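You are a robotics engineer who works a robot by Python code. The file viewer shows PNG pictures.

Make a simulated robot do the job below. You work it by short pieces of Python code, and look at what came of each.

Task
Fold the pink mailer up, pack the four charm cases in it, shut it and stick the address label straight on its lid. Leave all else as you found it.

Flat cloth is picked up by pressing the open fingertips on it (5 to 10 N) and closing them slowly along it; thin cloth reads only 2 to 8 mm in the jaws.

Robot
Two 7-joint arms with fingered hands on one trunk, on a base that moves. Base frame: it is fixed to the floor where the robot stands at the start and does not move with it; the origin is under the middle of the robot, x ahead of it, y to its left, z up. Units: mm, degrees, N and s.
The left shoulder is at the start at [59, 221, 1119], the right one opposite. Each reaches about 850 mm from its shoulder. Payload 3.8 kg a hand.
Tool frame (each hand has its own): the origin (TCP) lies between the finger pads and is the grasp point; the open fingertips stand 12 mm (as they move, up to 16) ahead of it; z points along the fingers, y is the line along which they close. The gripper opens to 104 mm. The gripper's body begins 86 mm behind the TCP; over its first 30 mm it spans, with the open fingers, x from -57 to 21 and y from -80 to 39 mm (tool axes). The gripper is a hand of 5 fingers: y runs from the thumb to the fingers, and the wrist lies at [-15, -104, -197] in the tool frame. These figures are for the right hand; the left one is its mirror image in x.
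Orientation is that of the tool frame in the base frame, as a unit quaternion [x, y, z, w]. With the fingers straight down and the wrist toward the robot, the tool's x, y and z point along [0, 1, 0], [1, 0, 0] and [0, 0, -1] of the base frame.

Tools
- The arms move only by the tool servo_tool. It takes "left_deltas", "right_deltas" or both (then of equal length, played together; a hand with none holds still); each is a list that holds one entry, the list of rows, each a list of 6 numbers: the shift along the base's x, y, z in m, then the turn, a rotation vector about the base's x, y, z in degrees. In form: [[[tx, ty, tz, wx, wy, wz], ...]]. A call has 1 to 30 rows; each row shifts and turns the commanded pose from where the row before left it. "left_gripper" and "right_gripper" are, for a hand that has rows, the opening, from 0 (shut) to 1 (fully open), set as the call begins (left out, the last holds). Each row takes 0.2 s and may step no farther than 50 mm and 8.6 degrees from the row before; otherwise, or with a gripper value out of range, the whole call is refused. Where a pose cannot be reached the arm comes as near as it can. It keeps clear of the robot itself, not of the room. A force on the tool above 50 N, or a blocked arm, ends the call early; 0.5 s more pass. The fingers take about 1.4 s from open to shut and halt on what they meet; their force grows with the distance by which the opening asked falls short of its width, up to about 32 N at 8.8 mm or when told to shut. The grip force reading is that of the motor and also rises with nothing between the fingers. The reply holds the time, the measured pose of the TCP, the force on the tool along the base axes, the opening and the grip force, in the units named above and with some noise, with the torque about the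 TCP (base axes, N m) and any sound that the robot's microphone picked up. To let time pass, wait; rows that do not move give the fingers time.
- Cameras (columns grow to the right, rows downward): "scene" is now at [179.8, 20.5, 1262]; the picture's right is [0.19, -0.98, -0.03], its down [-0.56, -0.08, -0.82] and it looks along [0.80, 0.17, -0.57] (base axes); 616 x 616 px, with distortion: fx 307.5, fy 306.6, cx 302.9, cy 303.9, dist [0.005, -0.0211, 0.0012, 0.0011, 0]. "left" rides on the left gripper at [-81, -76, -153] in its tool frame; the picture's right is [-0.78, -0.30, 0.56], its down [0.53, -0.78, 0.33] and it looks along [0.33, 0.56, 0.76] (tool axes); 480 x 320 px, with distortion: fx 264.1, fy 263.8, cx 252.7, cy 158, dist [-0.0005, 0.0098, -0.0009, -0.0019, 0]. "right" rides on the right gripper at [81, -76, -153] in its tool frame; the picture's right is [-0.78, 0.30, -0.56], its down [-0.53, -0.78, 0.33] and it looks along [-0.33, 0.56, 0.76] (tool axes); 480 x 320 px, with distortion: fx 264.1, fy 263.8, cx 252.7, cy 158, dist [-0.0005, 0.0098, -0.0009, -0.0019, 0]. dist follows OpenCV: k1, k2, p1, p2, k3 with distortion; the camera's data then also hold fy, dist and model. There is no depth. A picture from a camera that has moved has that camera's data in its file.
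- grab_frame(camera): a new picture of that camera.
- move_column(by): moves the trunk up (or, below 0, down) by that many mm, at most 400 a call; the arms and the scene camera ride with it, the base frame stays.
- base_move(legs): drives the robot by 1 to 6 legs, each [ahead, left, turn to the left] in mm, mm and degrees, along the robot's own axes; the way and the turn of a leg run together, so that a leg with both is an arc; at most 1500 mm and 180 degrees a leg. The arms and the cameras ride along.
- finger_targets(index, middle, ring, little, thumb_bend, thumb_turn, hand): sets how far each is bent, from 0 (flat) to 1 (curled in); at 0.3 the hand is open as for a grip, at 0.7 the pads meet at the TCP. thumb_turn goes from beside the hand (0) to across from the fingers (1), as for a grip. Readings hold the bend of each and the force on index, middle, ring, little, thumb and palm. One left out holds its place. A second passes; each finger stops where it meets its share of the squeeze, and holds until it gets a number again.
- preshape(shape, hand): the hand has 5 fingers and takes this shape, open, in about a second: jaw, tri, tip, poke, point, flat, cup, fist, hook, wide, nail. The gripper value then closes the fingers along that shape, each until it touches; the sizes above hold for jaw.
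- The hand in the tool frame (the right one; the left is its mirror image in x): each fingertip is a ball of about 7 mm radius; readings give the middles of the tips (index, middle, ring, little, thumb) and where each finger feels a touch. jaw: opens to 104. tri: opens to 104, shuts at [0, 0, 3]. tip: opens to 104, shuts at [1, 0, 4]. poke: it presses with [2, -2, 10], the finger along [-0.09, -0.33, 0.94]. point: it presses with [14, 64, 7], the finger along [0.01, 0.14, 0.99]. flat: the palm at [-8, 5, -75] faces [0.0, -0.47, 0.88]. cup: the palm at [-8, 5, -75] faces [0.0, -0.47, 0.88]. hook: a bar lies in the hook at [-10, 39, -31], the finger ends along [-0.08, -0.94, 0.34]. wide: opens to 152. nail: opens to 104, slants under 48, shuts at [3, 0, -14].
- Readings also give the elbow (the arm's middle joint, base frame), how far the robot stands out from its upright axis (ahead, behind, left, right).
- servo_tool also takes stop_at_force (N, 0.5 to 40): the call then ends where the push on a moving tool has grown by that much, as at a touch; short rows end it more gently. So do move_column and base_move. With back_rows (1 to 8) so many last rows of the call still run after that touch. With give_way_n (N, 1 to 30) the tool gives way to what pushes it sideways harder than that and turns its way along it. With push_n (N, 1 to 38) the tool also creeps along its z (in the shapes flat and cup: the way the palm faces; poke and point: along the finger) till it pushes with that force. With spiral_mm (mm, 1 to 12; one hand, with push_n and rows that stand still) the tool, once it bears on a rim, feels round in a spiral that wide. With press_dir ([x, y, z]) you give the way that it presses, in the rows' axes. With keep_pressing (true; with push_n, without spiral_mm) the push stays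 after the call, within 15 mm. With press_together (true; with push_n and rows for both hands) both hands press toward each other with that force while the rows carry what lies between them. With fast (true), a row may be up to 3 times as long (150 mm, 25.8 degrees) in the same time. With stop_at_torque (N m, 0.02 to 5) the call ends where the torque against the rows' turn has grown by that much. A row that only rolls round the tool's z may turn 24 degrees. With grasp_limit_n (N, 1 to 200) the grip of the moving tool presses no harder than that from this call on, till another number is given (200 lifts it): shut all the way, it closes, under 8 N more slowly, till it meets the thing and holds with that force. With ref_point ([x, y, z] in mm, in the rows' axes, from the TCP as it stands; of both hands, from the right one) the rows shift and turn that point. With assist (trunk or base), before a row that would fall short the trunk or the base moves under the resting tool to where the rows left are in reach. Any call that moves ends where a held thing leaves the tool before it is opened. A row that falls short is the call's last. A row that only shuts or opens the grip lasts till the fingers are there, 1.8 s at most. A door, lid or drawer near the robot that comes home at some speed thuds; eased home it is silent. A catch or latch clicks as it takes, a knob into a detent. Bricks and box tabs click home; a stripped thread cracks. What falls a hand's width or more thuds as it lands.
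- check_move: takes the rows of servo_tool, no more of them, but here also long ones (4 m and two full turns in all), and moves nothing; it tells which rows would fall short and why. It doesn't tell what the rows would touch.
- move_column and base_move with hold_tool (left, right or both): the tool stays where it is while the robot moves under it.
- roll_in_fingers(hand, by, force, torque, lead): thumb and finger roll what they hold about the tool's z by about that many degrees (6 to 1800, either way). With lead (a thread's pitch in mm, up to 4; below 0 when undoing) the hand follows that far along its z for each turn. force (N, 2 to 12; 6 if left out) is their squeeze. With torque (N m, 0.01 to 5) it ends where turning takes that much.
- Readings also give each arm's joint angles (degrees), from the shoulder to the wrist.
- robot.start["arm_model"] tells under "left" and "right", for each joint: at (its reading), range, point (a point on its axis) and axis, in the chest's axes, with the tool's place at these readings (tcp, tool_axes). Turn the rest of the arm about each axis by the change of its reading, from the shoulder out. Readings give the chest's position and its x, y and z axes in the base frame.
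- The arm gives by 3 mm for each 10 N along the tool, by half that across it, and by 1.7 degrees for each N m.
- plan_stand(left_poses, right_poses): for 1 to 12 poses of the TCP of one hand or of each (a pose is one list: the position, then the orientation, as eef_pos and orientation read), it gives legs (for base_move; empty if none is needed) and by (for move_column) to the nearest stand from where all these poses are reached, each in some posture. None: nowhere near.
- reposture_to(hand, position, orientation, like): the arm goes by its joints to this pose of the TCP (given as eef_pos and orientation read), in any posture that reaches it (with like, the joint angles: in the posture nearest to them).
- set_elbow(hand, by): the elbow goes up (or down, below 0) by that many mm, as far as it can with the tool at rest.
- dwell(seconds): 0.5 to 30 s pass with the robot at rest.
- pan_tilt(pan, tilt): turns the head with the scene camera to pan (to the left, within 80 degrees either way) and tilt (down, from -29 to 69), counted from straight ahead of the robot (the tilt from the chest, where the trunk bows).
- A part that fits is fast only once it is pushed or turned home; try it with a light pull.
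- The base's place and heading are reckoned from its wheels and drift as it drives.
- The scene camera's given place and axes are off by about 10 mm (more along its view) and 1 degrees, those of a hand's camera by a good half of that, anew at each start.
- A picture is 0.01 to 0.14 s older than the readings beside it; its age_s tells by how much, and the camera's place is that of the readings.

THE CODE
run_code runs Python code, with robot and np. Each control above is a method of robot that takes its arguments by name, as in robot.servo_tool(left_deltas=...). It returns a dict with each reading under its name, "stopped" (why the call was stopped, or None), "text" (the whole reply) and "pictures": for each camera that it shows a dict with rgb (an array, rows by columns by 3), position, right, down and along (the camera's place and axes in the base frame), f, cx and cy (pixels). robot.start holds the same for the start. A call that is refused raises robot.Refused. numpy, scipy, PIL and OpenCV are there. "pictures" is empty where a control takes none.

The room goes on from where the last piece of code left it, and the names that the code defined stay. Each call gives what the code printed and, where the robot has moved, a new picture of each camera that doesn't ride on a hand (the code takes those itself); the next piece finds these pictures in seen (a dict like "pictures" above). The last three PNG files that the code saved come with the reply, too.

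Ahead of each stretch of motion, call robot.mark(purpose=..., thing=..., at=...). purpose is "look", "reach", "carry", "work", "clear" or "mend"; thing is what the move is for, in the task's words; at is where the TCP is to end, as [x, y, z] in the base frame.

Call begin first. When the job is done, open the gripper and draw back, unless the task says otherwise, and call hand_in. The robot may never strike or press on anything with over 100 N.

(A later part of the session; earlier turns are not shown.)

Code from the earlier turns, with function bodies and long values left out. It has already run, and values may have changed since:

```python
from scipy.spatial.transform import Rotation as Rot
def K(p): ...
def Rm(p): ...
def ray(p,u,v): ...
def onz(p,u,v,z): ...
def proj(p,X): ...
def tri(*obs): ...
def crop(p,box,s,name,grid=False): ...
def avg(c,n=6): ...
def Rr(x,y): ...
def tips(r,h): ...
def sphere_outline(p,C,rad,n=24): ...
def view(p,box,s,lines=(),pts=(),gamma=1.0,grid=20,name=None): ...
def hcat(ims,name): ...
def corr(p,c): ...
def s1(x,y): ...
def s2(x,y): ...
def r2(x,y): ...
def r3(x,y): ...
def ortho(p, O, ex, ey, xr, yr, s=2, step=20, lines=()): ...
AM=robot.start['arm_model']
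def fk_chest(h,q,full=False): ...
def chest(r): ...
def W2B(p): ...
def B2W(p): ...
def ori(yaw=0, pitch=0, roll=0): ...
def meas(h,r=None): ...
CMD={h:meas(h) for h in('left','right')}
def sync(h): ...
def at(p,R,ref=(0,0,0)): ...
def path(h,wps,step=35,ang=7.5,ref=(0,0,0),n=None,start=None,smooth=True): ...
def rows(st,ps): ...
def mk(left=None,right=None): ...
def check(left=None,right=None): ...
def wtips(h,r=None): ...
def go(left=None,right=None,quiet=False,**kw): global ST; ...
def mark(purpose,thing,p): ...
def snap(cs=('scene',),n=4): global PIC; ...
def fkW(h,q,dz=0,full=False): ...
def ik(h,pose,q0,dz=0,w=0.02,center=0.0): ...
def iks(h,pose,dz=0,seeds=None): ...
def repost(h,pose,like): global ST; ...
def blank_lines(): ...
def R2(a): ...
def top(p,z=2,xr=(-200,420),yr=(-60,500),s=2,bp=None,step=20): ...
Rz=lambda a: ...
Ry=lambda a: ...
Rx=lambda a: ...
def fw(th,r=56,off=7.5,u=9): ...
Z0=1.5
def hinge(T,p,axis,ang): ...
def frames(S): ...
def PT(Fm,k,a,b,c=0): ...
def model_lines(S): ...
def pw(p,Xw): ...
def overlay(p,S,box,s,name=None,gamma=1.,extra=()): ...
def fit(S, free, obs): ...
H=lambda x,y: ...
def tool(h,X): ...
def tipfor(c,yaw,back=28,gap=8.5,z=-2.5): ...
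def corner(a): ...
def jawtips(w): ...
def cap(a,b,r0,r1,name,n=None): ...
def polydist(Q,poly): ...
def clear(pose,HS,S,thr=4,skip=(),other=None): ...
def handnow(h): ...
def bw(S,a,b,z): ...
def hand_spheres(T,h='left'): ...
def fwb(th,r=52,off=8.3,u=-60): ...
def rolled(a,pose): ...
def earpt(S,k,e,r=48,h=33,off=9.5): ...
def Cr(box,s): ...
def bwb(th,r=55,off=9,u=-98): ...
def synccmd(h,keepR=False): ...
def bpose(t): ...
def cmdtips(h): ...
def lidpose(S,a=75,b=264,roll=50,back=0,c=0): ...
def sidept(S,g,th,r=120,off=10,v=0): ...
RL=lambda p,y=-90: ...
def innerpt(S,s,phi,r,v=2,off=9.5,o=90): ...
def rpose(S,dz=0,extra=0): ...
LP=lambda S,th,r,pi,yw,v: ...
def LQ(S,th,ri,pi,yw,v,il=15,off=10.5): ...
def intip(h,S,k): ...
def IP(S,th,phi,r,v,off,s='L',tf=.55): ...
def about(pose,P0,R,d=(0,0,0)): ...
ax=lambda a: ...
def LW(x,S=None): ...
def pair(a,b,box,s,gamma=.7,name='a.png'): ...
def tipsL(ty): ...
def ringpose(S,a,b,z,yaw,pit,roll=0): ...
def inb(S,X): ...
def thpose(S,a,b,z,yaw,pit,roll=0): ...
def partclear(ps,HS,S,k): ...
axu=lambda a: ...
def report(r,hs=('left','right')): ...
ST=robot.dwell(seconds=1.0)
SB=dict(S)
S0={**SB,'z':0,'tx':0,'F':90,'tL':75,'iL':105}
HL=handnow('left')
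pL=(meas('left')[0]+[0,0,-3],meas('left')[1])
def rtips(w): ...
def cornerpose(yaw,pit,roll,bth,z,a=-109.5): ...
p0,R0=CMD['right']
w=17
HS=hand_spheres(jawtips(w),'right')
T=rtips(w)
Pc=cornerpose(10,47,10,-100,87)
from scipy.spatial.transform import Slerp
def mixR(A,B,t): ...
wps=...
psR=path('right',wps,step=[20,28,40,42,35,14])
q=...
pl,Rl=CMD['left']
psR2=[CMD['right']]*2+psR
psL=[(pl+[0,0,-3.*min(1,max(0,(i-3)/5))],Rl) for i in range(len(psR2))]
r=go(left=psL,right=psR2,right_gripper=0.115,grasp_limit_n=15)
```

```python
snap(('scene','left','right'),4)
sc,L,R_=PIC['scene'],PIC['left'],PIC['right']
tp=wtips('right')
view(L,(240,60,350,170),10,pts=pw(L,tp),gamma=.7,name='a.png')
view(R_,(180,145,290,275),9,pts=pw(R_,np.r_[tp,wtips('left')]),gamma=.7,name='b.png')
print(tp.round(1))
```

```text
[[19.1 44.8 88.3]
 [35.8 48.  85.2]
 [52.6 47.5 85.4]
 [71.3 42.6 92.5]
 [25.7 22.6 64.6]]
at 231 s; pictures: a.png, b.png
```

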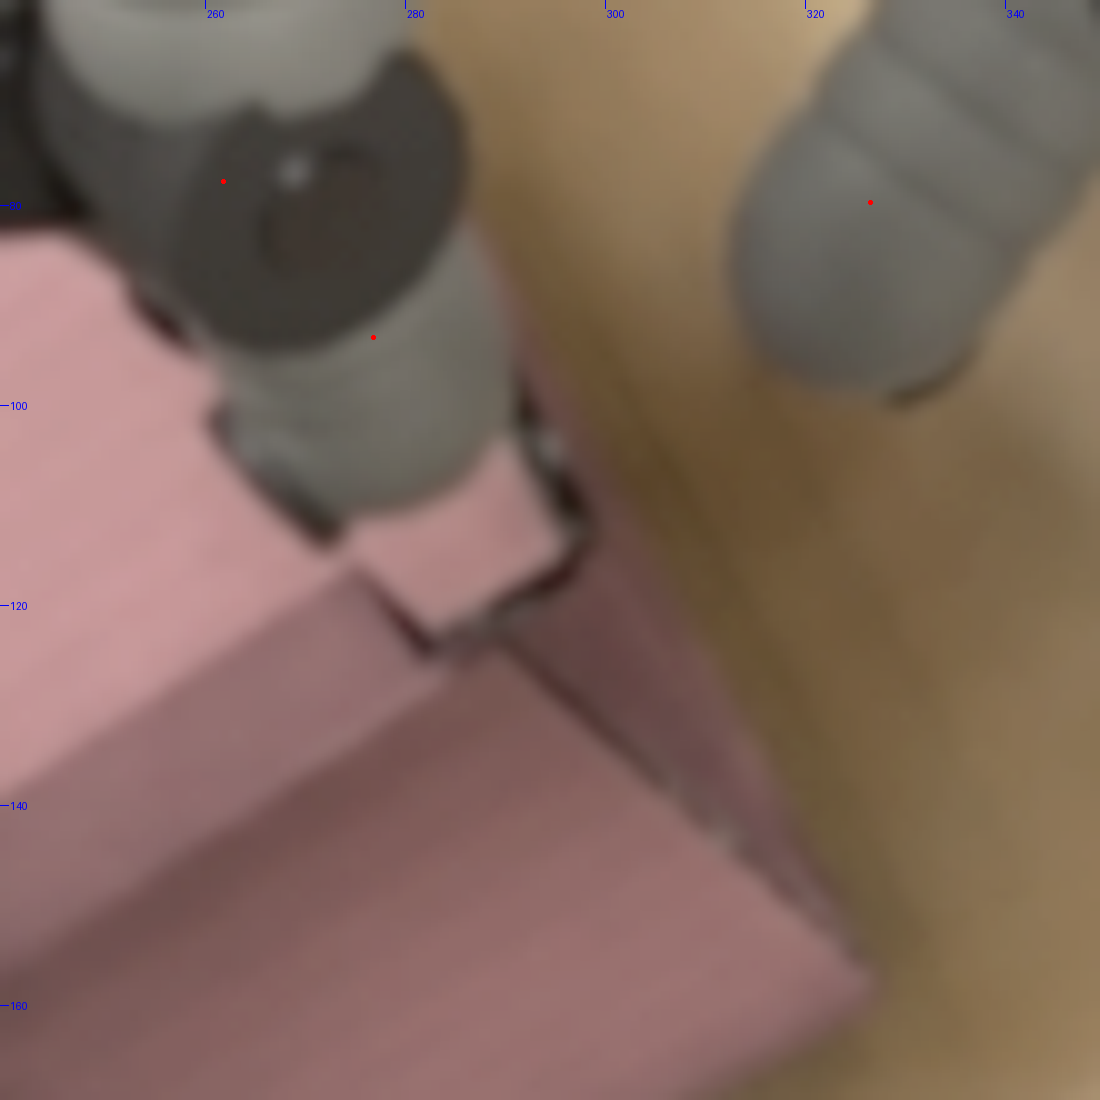

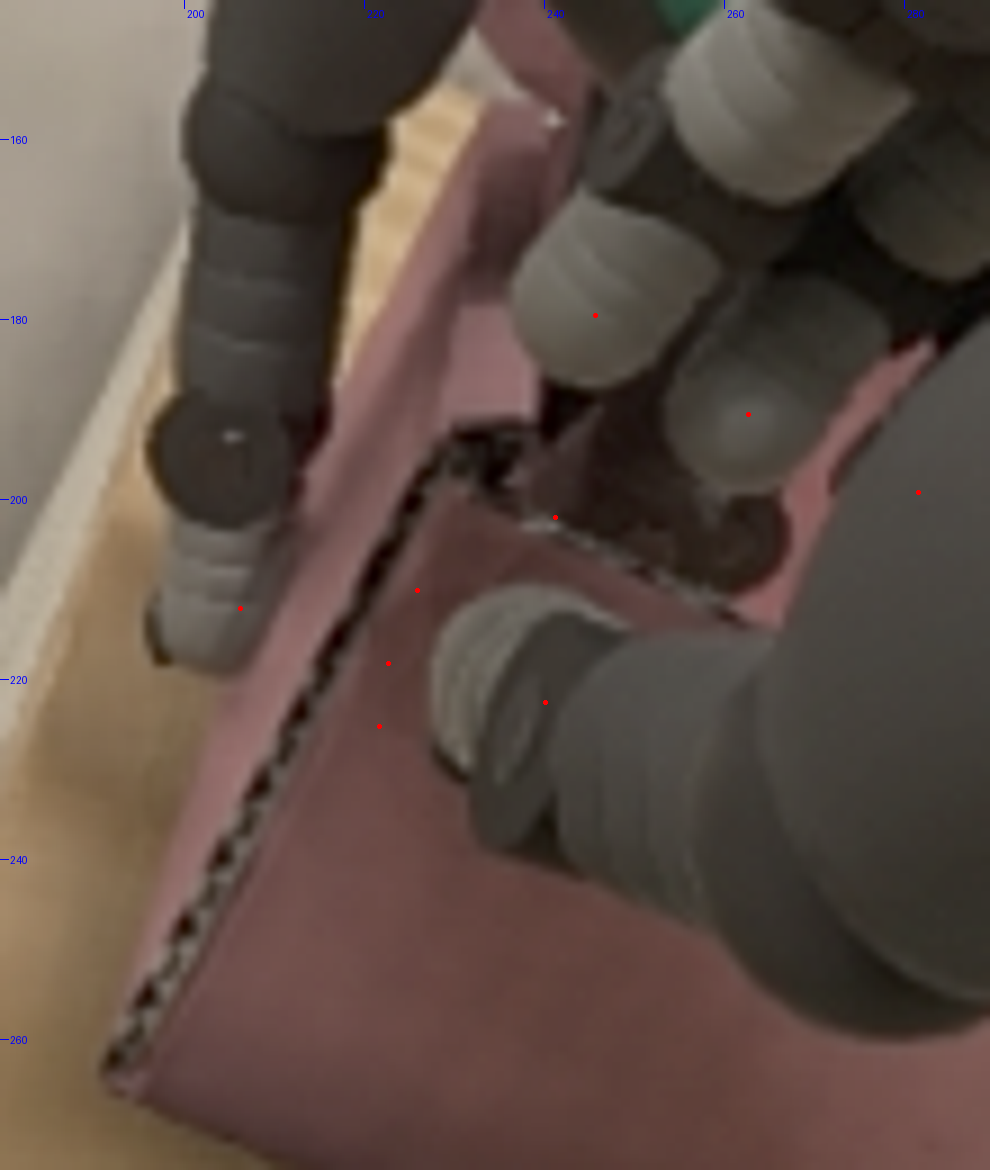

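```python
l=Cr((240,60),10);rr=Cr((180,145),9)
off=np.array([1.2,-6.0])
for nm,a,b in[('strip inner',(355,567),(545,428)),('strip outer',(432,655),(447,428)),('F top',(583,545),(440,487)),('oL bottom',(878,985),(108,1075)),('oL top',(505,640),(425,475))]:
    print(nm,tri((L,*(np.array(l(*a))+off)),(R_,*rr(*b))), tri((L,*l(*a)),(R_,*rr(*b))))
print('model',PT(frames(S0),'tL',-191.5,-71.5,-.9).round(1),PT(frames(S0),'oL',-185,-75).round(1),PT(frames(S0),'oL',-115.5,-75).round(1),PT(frames(S0),'F',-112.5,-142.5).round(1))
```

```text
strip inner (array([473.5, 573. , 925.3]), [0.0, 0.0]) (array([475.9, 573.7, 923.8]), [1.1, 1.1])
strip outer (array([471.5, 579.7, 922.6]), [1.2, 1.2]) (array([474. , 580.5, 921.2]), [0.1, 0.1])
F top (array([462.5, 577.9, 921.1]), [1.6, 1.6]) (array([464.8, 578.6, 919.6]), [0.6, 0.6])
oL bottom (array([467.7, 579.6, 855.3]), [1.5, 1.5]) (array([471.1, 580.8, 852.2]), [0.1, 0.1])
oL top (array([468.4, 579.3, 919.2]), [1.5, 1.5]) (array([470.9, 580.1, 917.7]), [0.5, 0.5])
model [19.7 53.2 73.6] [13.5 49.9 71. ] [13.7 49.8  1.5] [16.8 51.7 71. ]
at 231 s; pictures: none, as the robot has not moved
```

```python
def triW(*o):
    X,e=tri(*o);return B2W(X).round(1),e
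for nm,a,b in[('strip inner',(355,567),(545,428)),('strip outer',(432,655),(447,428)),('F top',(583,545),(440,487)),('oL bottom',(878,985),(108,1075)),('oL top',(505,640),(425,475))]:
    print(nm,triW((L,*(np.array(l(*a))+off)),(R_,*rr(*b))), triW((L,*l(*a)),(R_,*rr(*b))))
print(triW((L,*l(858,278)),(R_,*rr(530,680))),triW((L,*l(365,395)),(R_,*rr(592,310))))
```

```text
strip inner (array([21.1, 51.5, 75.3]), [0.0, 0.0]) (array([20.8, 54. , 73.8]), [1.1, 1.1])
strip outer (array([14.2, 50.4, 72.6]), [1.2, 1.2]) (array([13.8, 53. , 71.2]), [0.1, 0.1])
F top (array([14.9, 41.3, 71.1]), [1.6, 1.6]) (array([14.5, 43.6, 69.6]), [0.6, 0.6])
oL bottom (array([13.9, 46.6,  5.3]), [1.5, 1.5]) (array([13.1, 50.2,  2.2]), [0.1, 0.1])
oL top (array([14.2, 47.3, 69.2]), [1.5, 1.5]) (array([13.8, 49.9, 67.7]), [0.5, 0.5])
(array([23.7, 25.3, 64.1]), [0.9, 0.9]) (array([18.4, 46.7, 87.5]), [0.8, 0.8])
at 231 s; pictures: none, as the robot has not moved
```

```python
p,R=CMD['right']
tg=(p+[2.5,26,-3],R)
mark('work','pink mailer: front wall upright',tg[0])
r=go(right=path('right',[(p+[2,10,-2.5],R),tg],step=[5,3]),stop_at_force=8,grasp_limit_n=200)
print(wtips('right').round(1),r['left_contact_force'])
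snap(('left','right'),3)
L,R_=PIC['left'],PIC['right']
view(L,(230,60,350,180),9,gamma=.7,name='a.png')
view(R_,(170,145,290,285),8,gamma=.7,name='b.png')
```

```text
t 233.2 stopped: None
  > left_touch: [[-5.7, 20.7, 5.6], [11.7, 22.3, 3.5], [27.4, 23.2, -0.3], -, [0.1, 12.0, -0.5]]
  > right_touch: [-, -, -, -, [-2.1, -14.5, 8.7]]
  > right joints allow a turn about the tool's z of: [0.0, -150.0]
right W [27.9 56.1 76.4] err [-0.5 -3.7  0.4] [-0.3  0.1  0.2] F [ 1.2 -5.7 -0.3] w 17.5 ff [0.0, 0.1, 0.0, 0.0, 5.8, 0.0] q [  4   1 -71  85 -81 -61 102]
[[21.4 68.6 85.8]
 [38.  71.9 82.6]
 [54.8 71.4 82.8]
 [73.6 66.6 90. ]
 [27.  46.1 61.4]] [4.8, 1.3, 3.7]
at 233 s; pictures: scene, a.png, b.png
```

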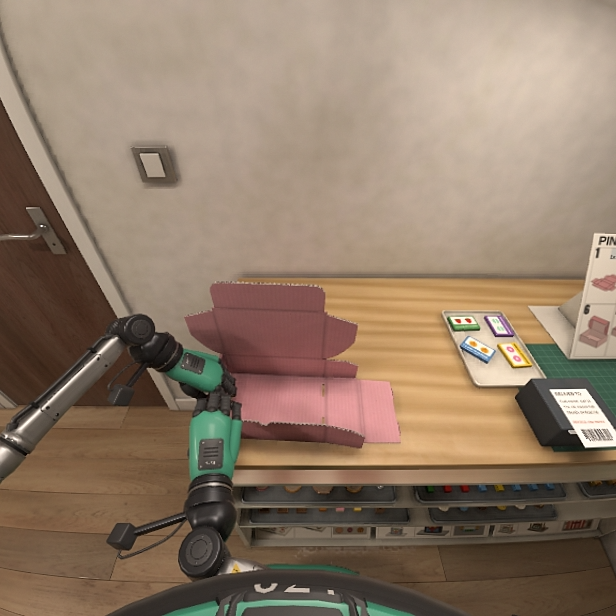

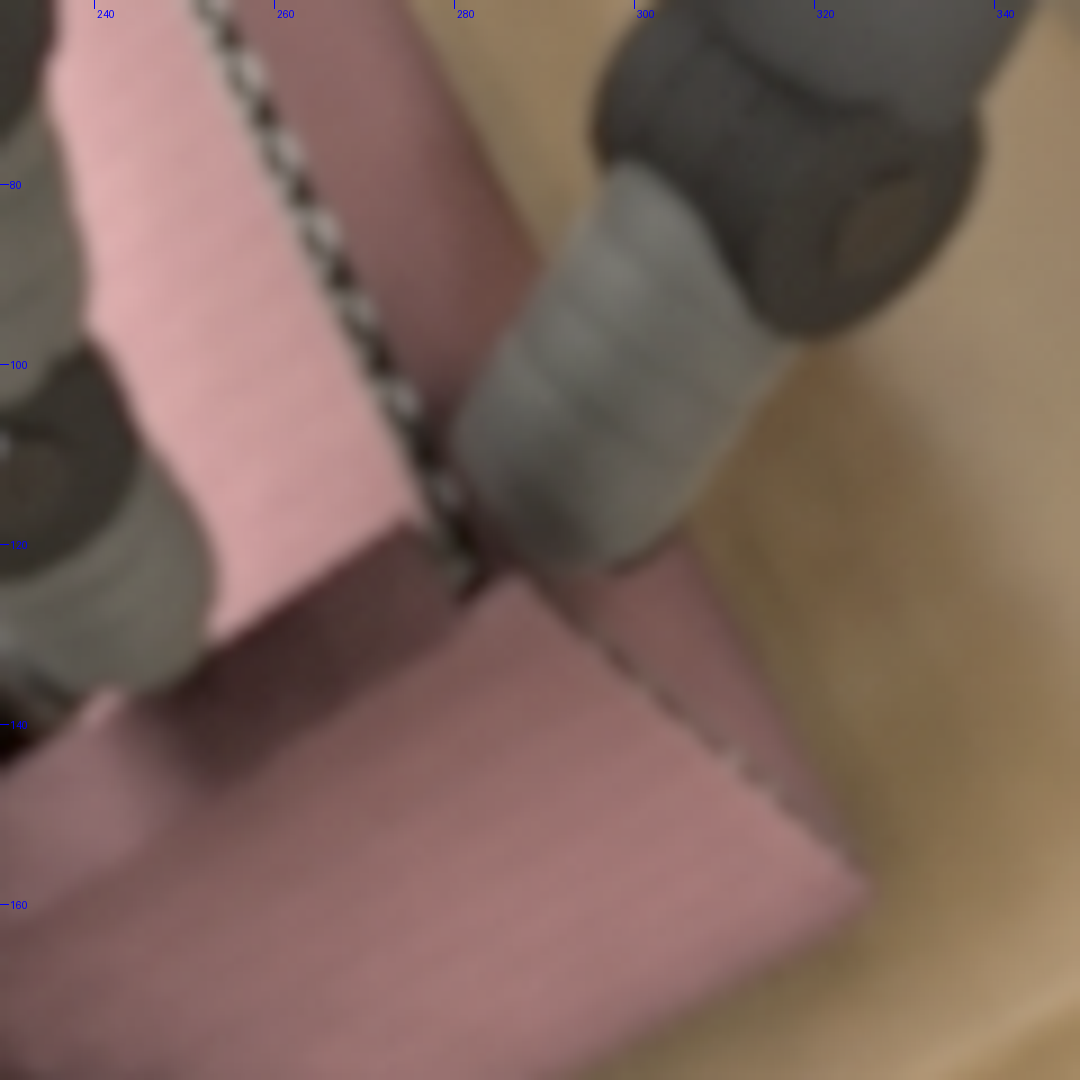

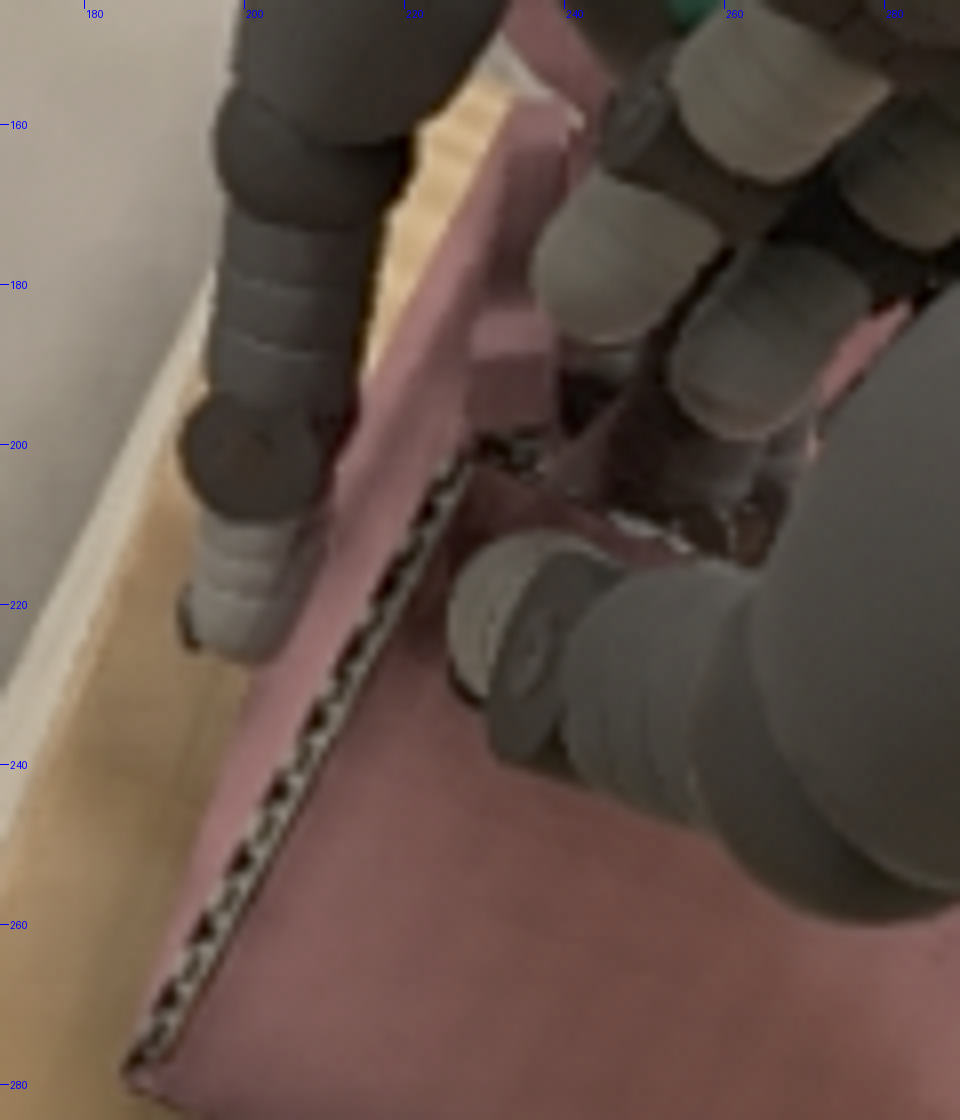

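```python
p,R=CMD['right']
tg=(p+[-1,-2,-19],R)
mark('work','pink mailer: left tabs into their slots',tg[0])
r=go(right=path('right',[(p+[-1,-2,-4],R),tg],step=[2.1,1.7]),stop_at_force=22)
print(r['text'][:300])
print(wtips('right').round(1),r['left_contact_force'])
snap(('left','right'),3)
L,R_=PIC['left'],PIC['right']
view(L,(210,60,350,200),8,gamma=.7,name='a.png')
view(R_,(170,125,290,285),7,gamma=.7,name='b.png')
```

```text
t 236.1 stopped: None
  > left_touch: [[-5.6, 21.1, 5.1], [10.9, 22.3, 4.6], [27.3, 23.1, 0.2], -, [-0.3, 11.7, 0.4]]
  > right_touch: [[4.4, 20.4, 8.5], -, -, -, [-0.7, -10.2, 7.0]]
  > right joints allow a turn about the tool's z of: [0.0, -150.0]
right W [25.9 54.  65.5] err [-1.5 -3.8  8.5] [0.9 0.7 0.3] F [ 2.6 -8.6 14.1] w 19.2 ff [16.0, 0.0, 0.0, 0.0, 2.1, 0.0] q [  5   0 -72  81 -84 -62 106]
t: 236.1
left_eef_pos: [526.9, 598.2, 874.1]
left_orientation: [0.997, 0.067, -0.002, -0.048]
left_contact_force: [6.4, 2.3, 1.7]
left_torque: [-0.03, 0.03, 0.06]
left_width: 11.7
left_grasp_force: 15.2
left_shape: jaw
left_bend: [0.55, 0.55, 0.54, 0.45, 0.71, 1.0]
left_finger forces: [5.9, 4.8, 1.0
[[20.  70.5 79.1]
 [37.  66.5 71.6]
 [52.2 66.5 69.4]
 [71.3 61.8 76.1]
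 [25.1 45.9 53.6]] [6.4, 2.3, 1.7]
at 236 s; pictures: scene, a.png, b.png
```

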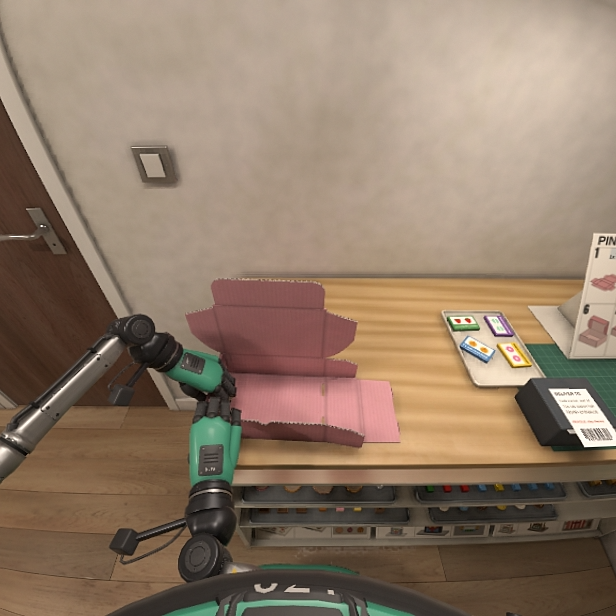

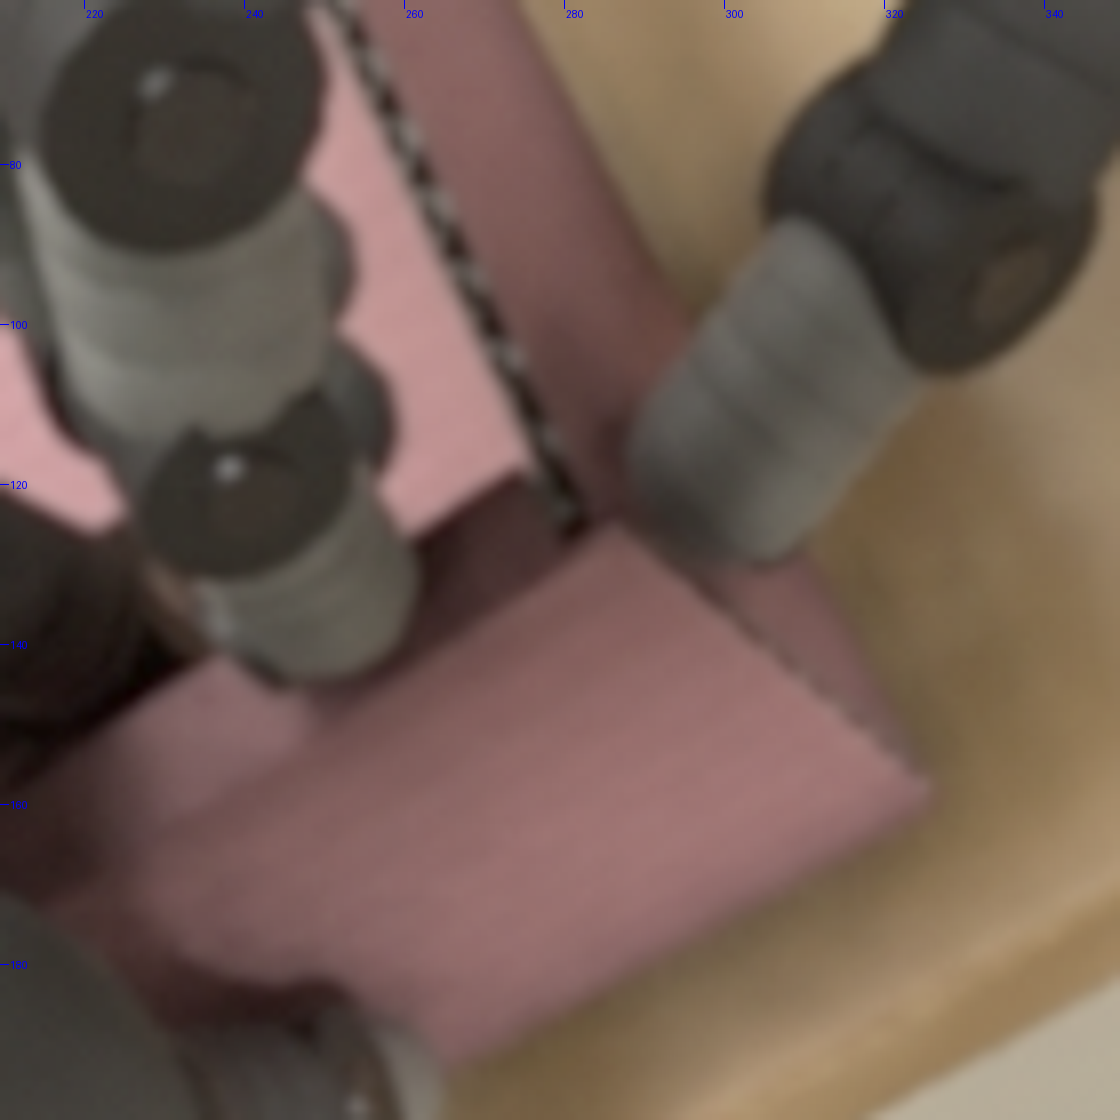

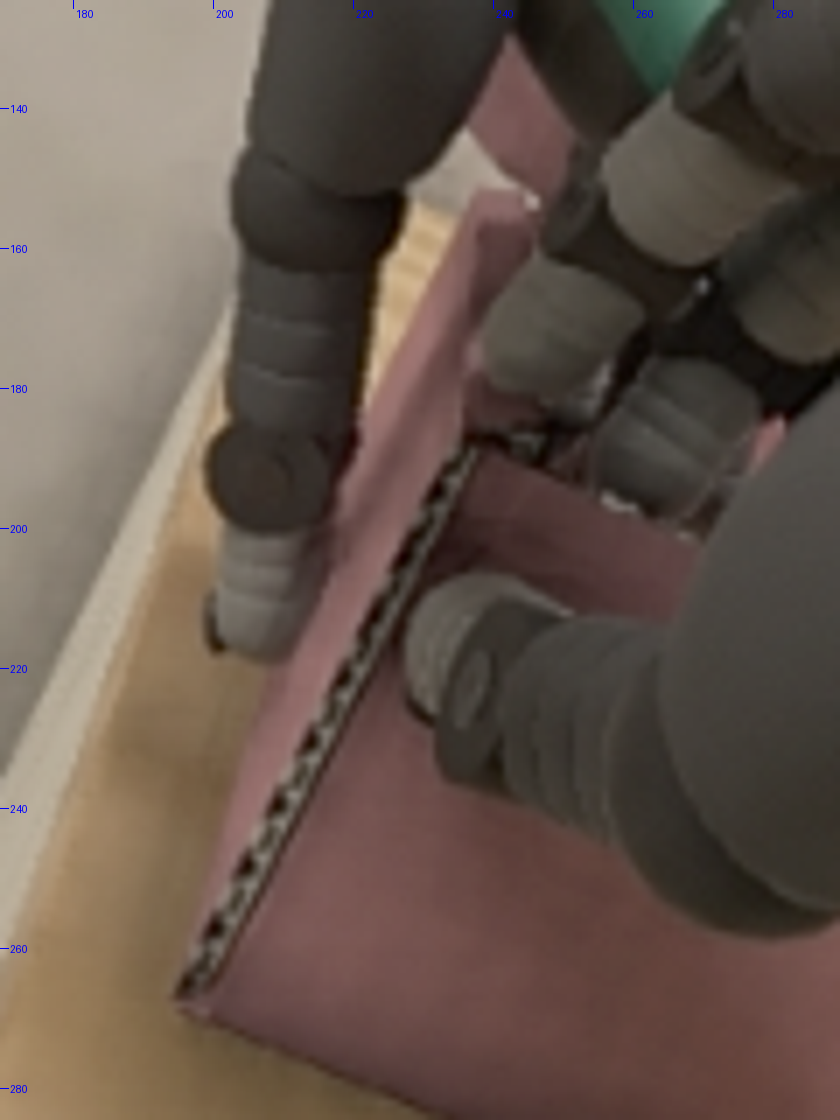

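```python
p,R=CMD['right']
tg=(p+[0,-9,-13],R)
mark('work','pink mailer: left tabs into their slots',tg[0])
r=go(right=path('right',[tg],step=2.0),stop_at_force=16)
print(r['right_fingertips'])
print(wtips('right').round(1),r['left_contact_force'])
snap(('left','right'),3)
L,R_=PIC['left'],PIC['right']
view(L,(210,60,350,200),8,gamma=.7,name='a.png')
view(R_,(170,125,290,285),7,gamma=.7,name='b.png')
```

```text
t 238.1 stopped: None
  > left_touch: [[-5.4, 21.6, 4.9], [11.0, 21.4, 3.8], [28.4, 22.6, 0.2], -, [-0.1, 12.3, 0.1]]
  > right_touch: [[3.9, 28.7, 8.8], -, -, [-43.3, 12.7, -18.3], -]
  > right joints allow a turn about the tool's z of: [0.0, -150.0]
right W [25.  47.1 57.6] err [-2.4 -1.7 13.6] [1.8 0.9 0.1] F [ 3.6 -5.9 23.7] w 21.4 ff [21.7, 0.0, 0.1, 1.5, 0.1, 0.0] q [  6   0 -75  79 -85 -64 110]
[[6.2, 30.2, 5.6], [-11.5, 13.3, 2.3], [-26.7, 12.2, 0.2], [-42.3, 15.2, -11.7], [0.3, -9.4, 1.9]]
[[18.9 70.5 77.5]
 [36.2 59.4 63.9]
 [51.4 59.4 61.6]
 [69.4 55.  68.6]
 [23.9 42.1 49.5]] [4.9, 3.6, 2.0]
at 238 s; pictures: scene, a.png, b.png
```

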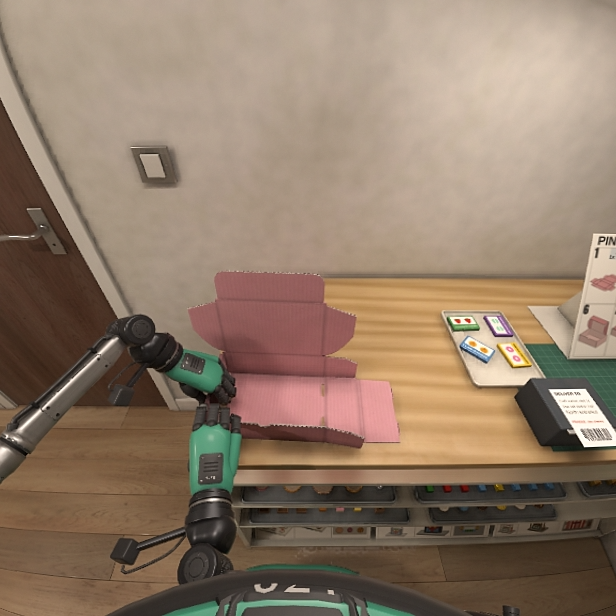

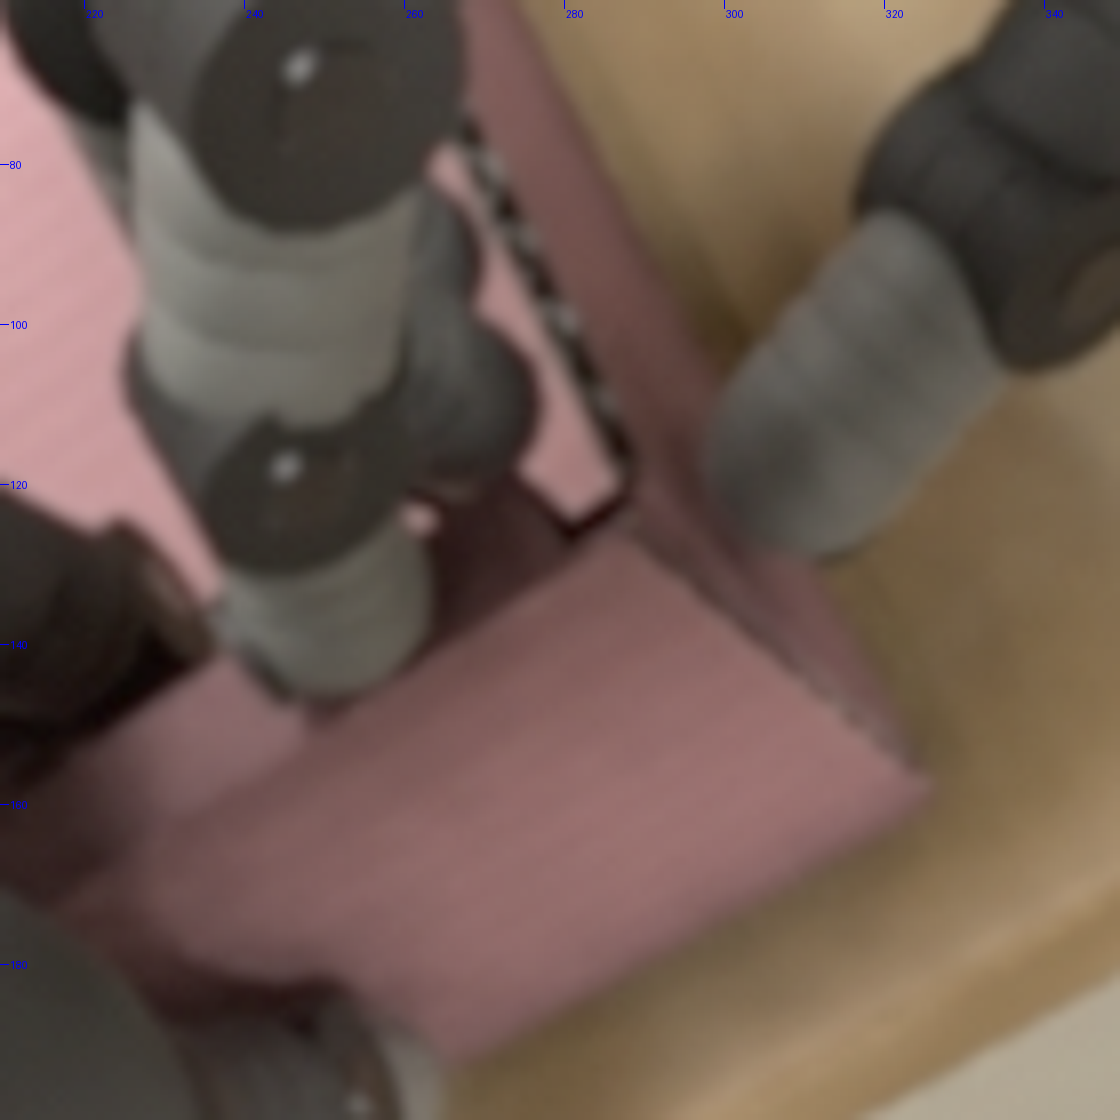

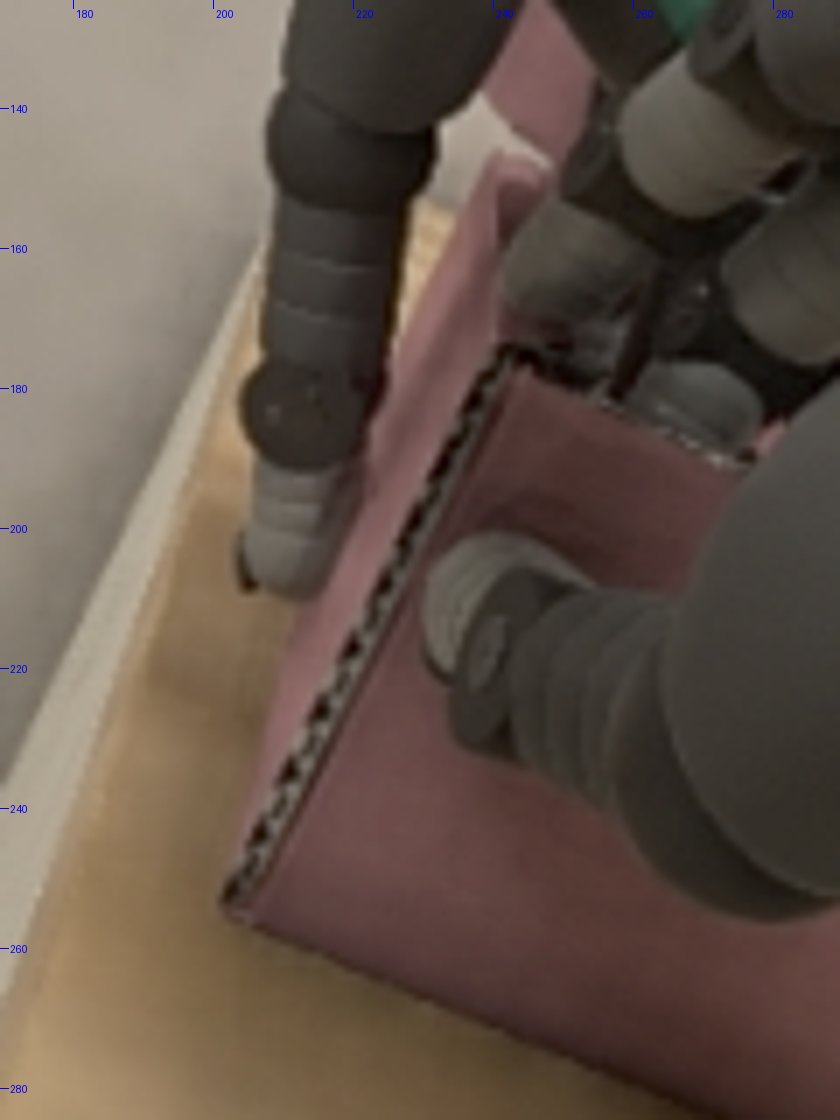

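```python
p,R=CMD['right']
tg=(p+[0.5,4,12],R)
mark('mend','pink mailer: left tabs into their slots',tg[0])
r=go(right=path('right',[tg],step=4.5))
ST=robot.finger_targets(hand='left',index=.50,middle=.50,ring=.49);report(ST)
print(ST['left_fingertips'],ST['left_bend'])
snap(('left','right'),3)
L,R_=PIC['left'],PIC['right']
view(L,(170,60,350,220),7,gamma=.7,name='a.png')
view(R_,(170,125,290,285),7,gamma=.7,name='b.png')
```

```text
t 239.0 stopped: None
  > left_touch: [[-6.1, 20.9, 4.8], [10.6, 22.5, 4.1], [27.8, 23.2, -0.4], -, [-1.6, 12.4, 0.6]]
  > right_touch: [[3.9, 22.2, 9.1], -, -, -, [-0.5, -6.7, 6.8]]
  > right joints allow a turn about the tool's z of: [0.0, -150.0]
right W [26.3 52.  61.9] err [-1.6 -0.8  5.9] [0.7 0.5 0.1] F [-0.2 -3.7 10.1] w 20.0 ff [11.4, 0.0, 0.1, 0.0, 1.7, 0.1] q [  6   1 -74  81 -83 -63 107]
t 239.9 stopped: None
  > left_mean force: [1.4, 1.69, 1.51]
  > left_touch: [-, -, -, -, [-0.2, 12.0, 0.4]]
  > right_mean force: [-3.26, -0.28, 10.25]
  > right_touch: [[4.9, 23.4, 9.4], -, -, -, [0.1, -6.5, 6.4]]
left W [  4.4 106.7  23.2] err [ 1.9 -0.3  1.2] [ 0.  -0.5  0.3] F [-2.4  0.1  0.1] w 13.3 ff [0.0, 0.0, 0.0, 0.0, 1.4, 0.0] q [ 17  34 -26  89  67 -80 -71]
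right W [26.7 52.1 61.8] err [-1.2 -0.7  5.8] [0.6 0.6 0.1] F [-0.2 -2.6 10.3] w 20.3 ff [10.7, 0.0, 0.1, 0.2, 1.4, 0.0] q [  6   1 -74  81 -83 -63 107]
[[-4.9, 32.6, 4.0], [11.5, 33.0, 3.3], [28.3, 34.3, -0.2], [42.0, 42.4, -12.1], [-0.6, 4.6, 2.4]] [0.5, 0.51, 0.49, 0.45, 0.32, 1.0]
at 240 s; pictures: scene, a.png, b.png
```

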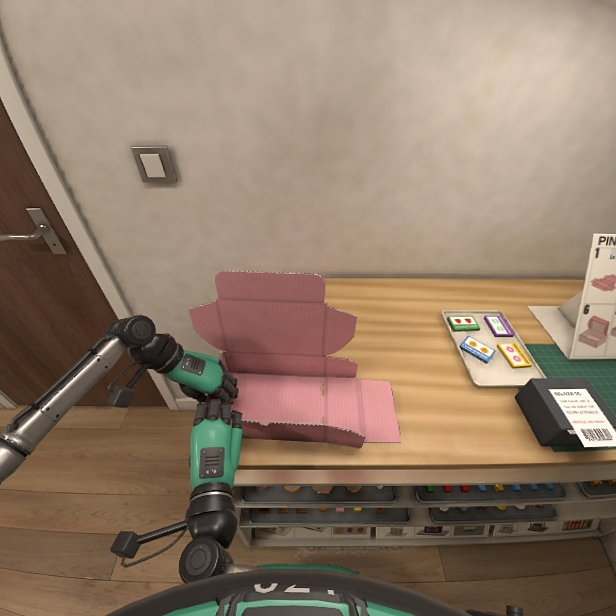

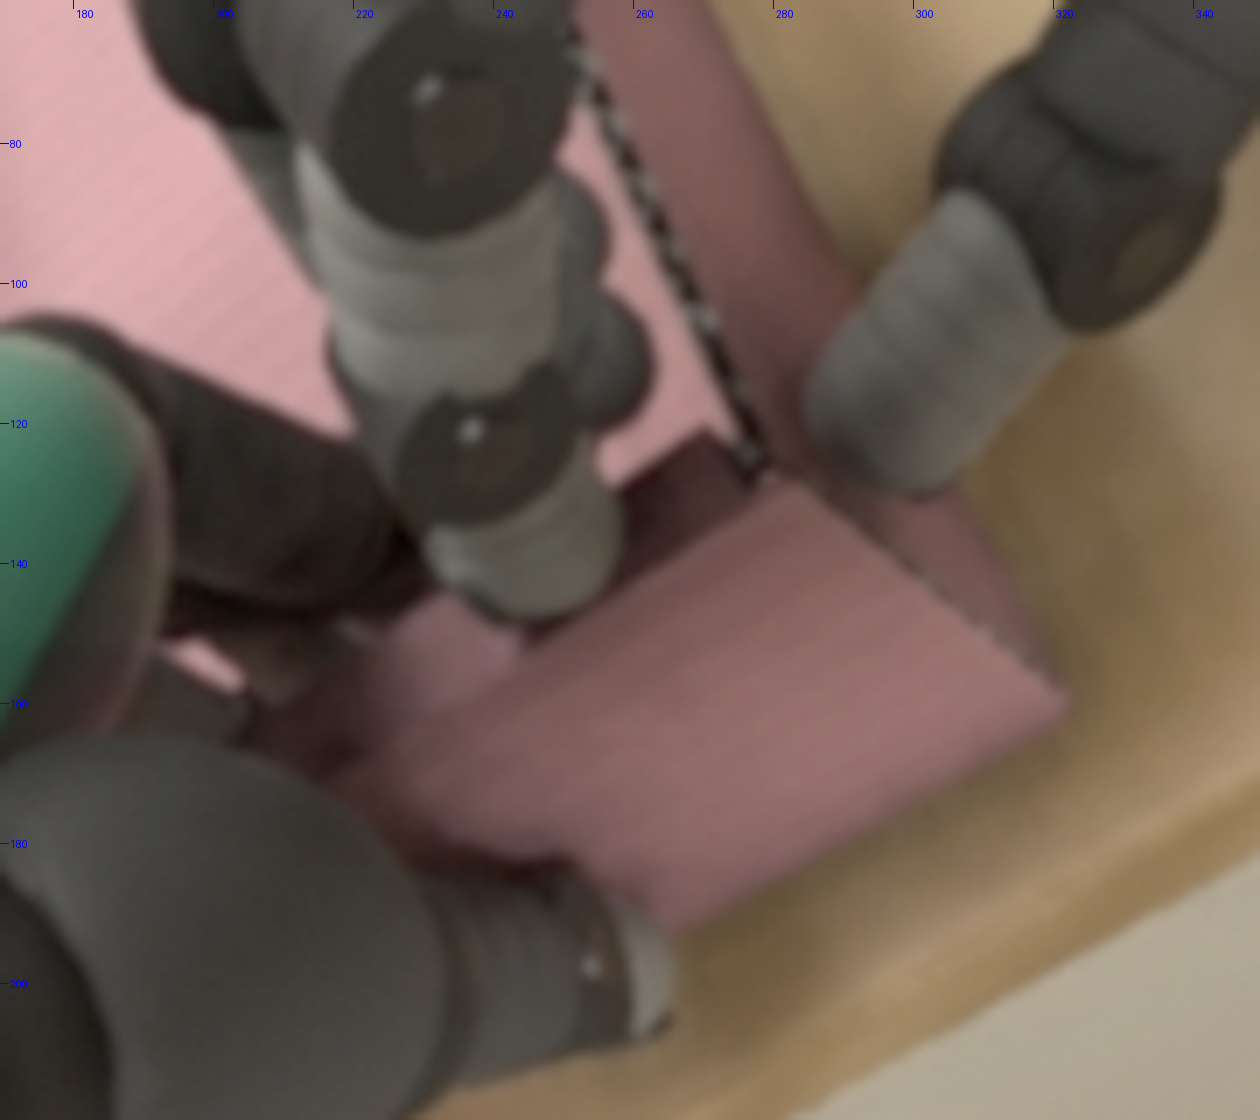

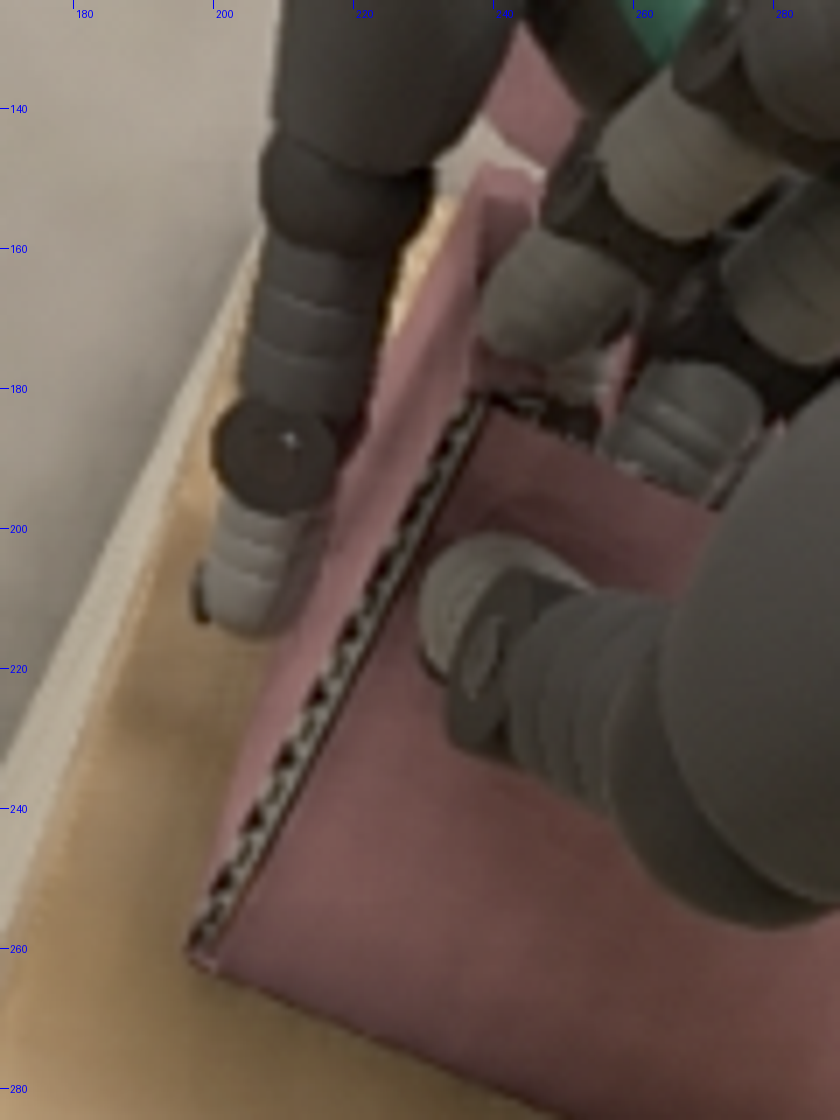

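```python
p,R=CMD['right']
tg=(p+[0,3,12],R)
mark('mend','pink mailer: left tabs into their slots',tg[0])
r=go(right=path('right',[tg],step=2.0));report(ST,['left'])
print(r['right_fingertips'],wtips('right').round(1))
snap(('left','right'),3)
L,R_=PIC['left'],PIC['right']
view(L,(170,60,350,220),7,gamma=.7,name='a.png')
view(R_,(170,125,290,285),7,gamma=.7,name='b.png')
```

```text
t 241.8 stopped: None
  > right_touch: [[3.1, 14.1, 7.0], -, -, -, [-0.4, -6.7, 6.0]]
  > right joints allow a turn about the tool's z of: [0.0, -150.0]
right W [27.1 55.7 68. ] err [-0.8 -0.1  0. ] [ 0. -0.  0.] F [-0.6 -0.6  1. ] w 17.9 ff [0.7, 0.1, 0.0, 0.1, 0.8, 0.1] q [  6   1 -73  83 -81 -63 104]
t 241.8 stopped: None
  > right_touch: [[3.1, 14.1, 7.0], -, -, -, [-0.4, -6.7, 6.0]]
  > right joints allow a turn about the tool's z of: [0.0, -150.0]
left W [  3.3 106.4  22.5] err [ 0.8 -0.6  0.5] [-0.1 -0.5  0.2] F [-0.8  1.2 -1. ] w 11.8 ff [0.0, 0.1, 0.0, 0.0, 0.2, 0.0] q [ 17  34 -26  89  67 -80 -71]
[[5.4, 18.2, 3.9], [-10.7, 14.8, 3.5], [-27.3, 10.5, 0.0], [-43.0, 12.4, -12.7], [0.1, -11.6, 2.2]] [[21.5 70.3 79.4]
 [37.2 69.9 74.5]
 [54.  66.8 70.8]
 [72.2 61.4 78. ]
 [26.2 49.2 58.2]]
at 242 s; pictures: scene, a.png, b.png
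```

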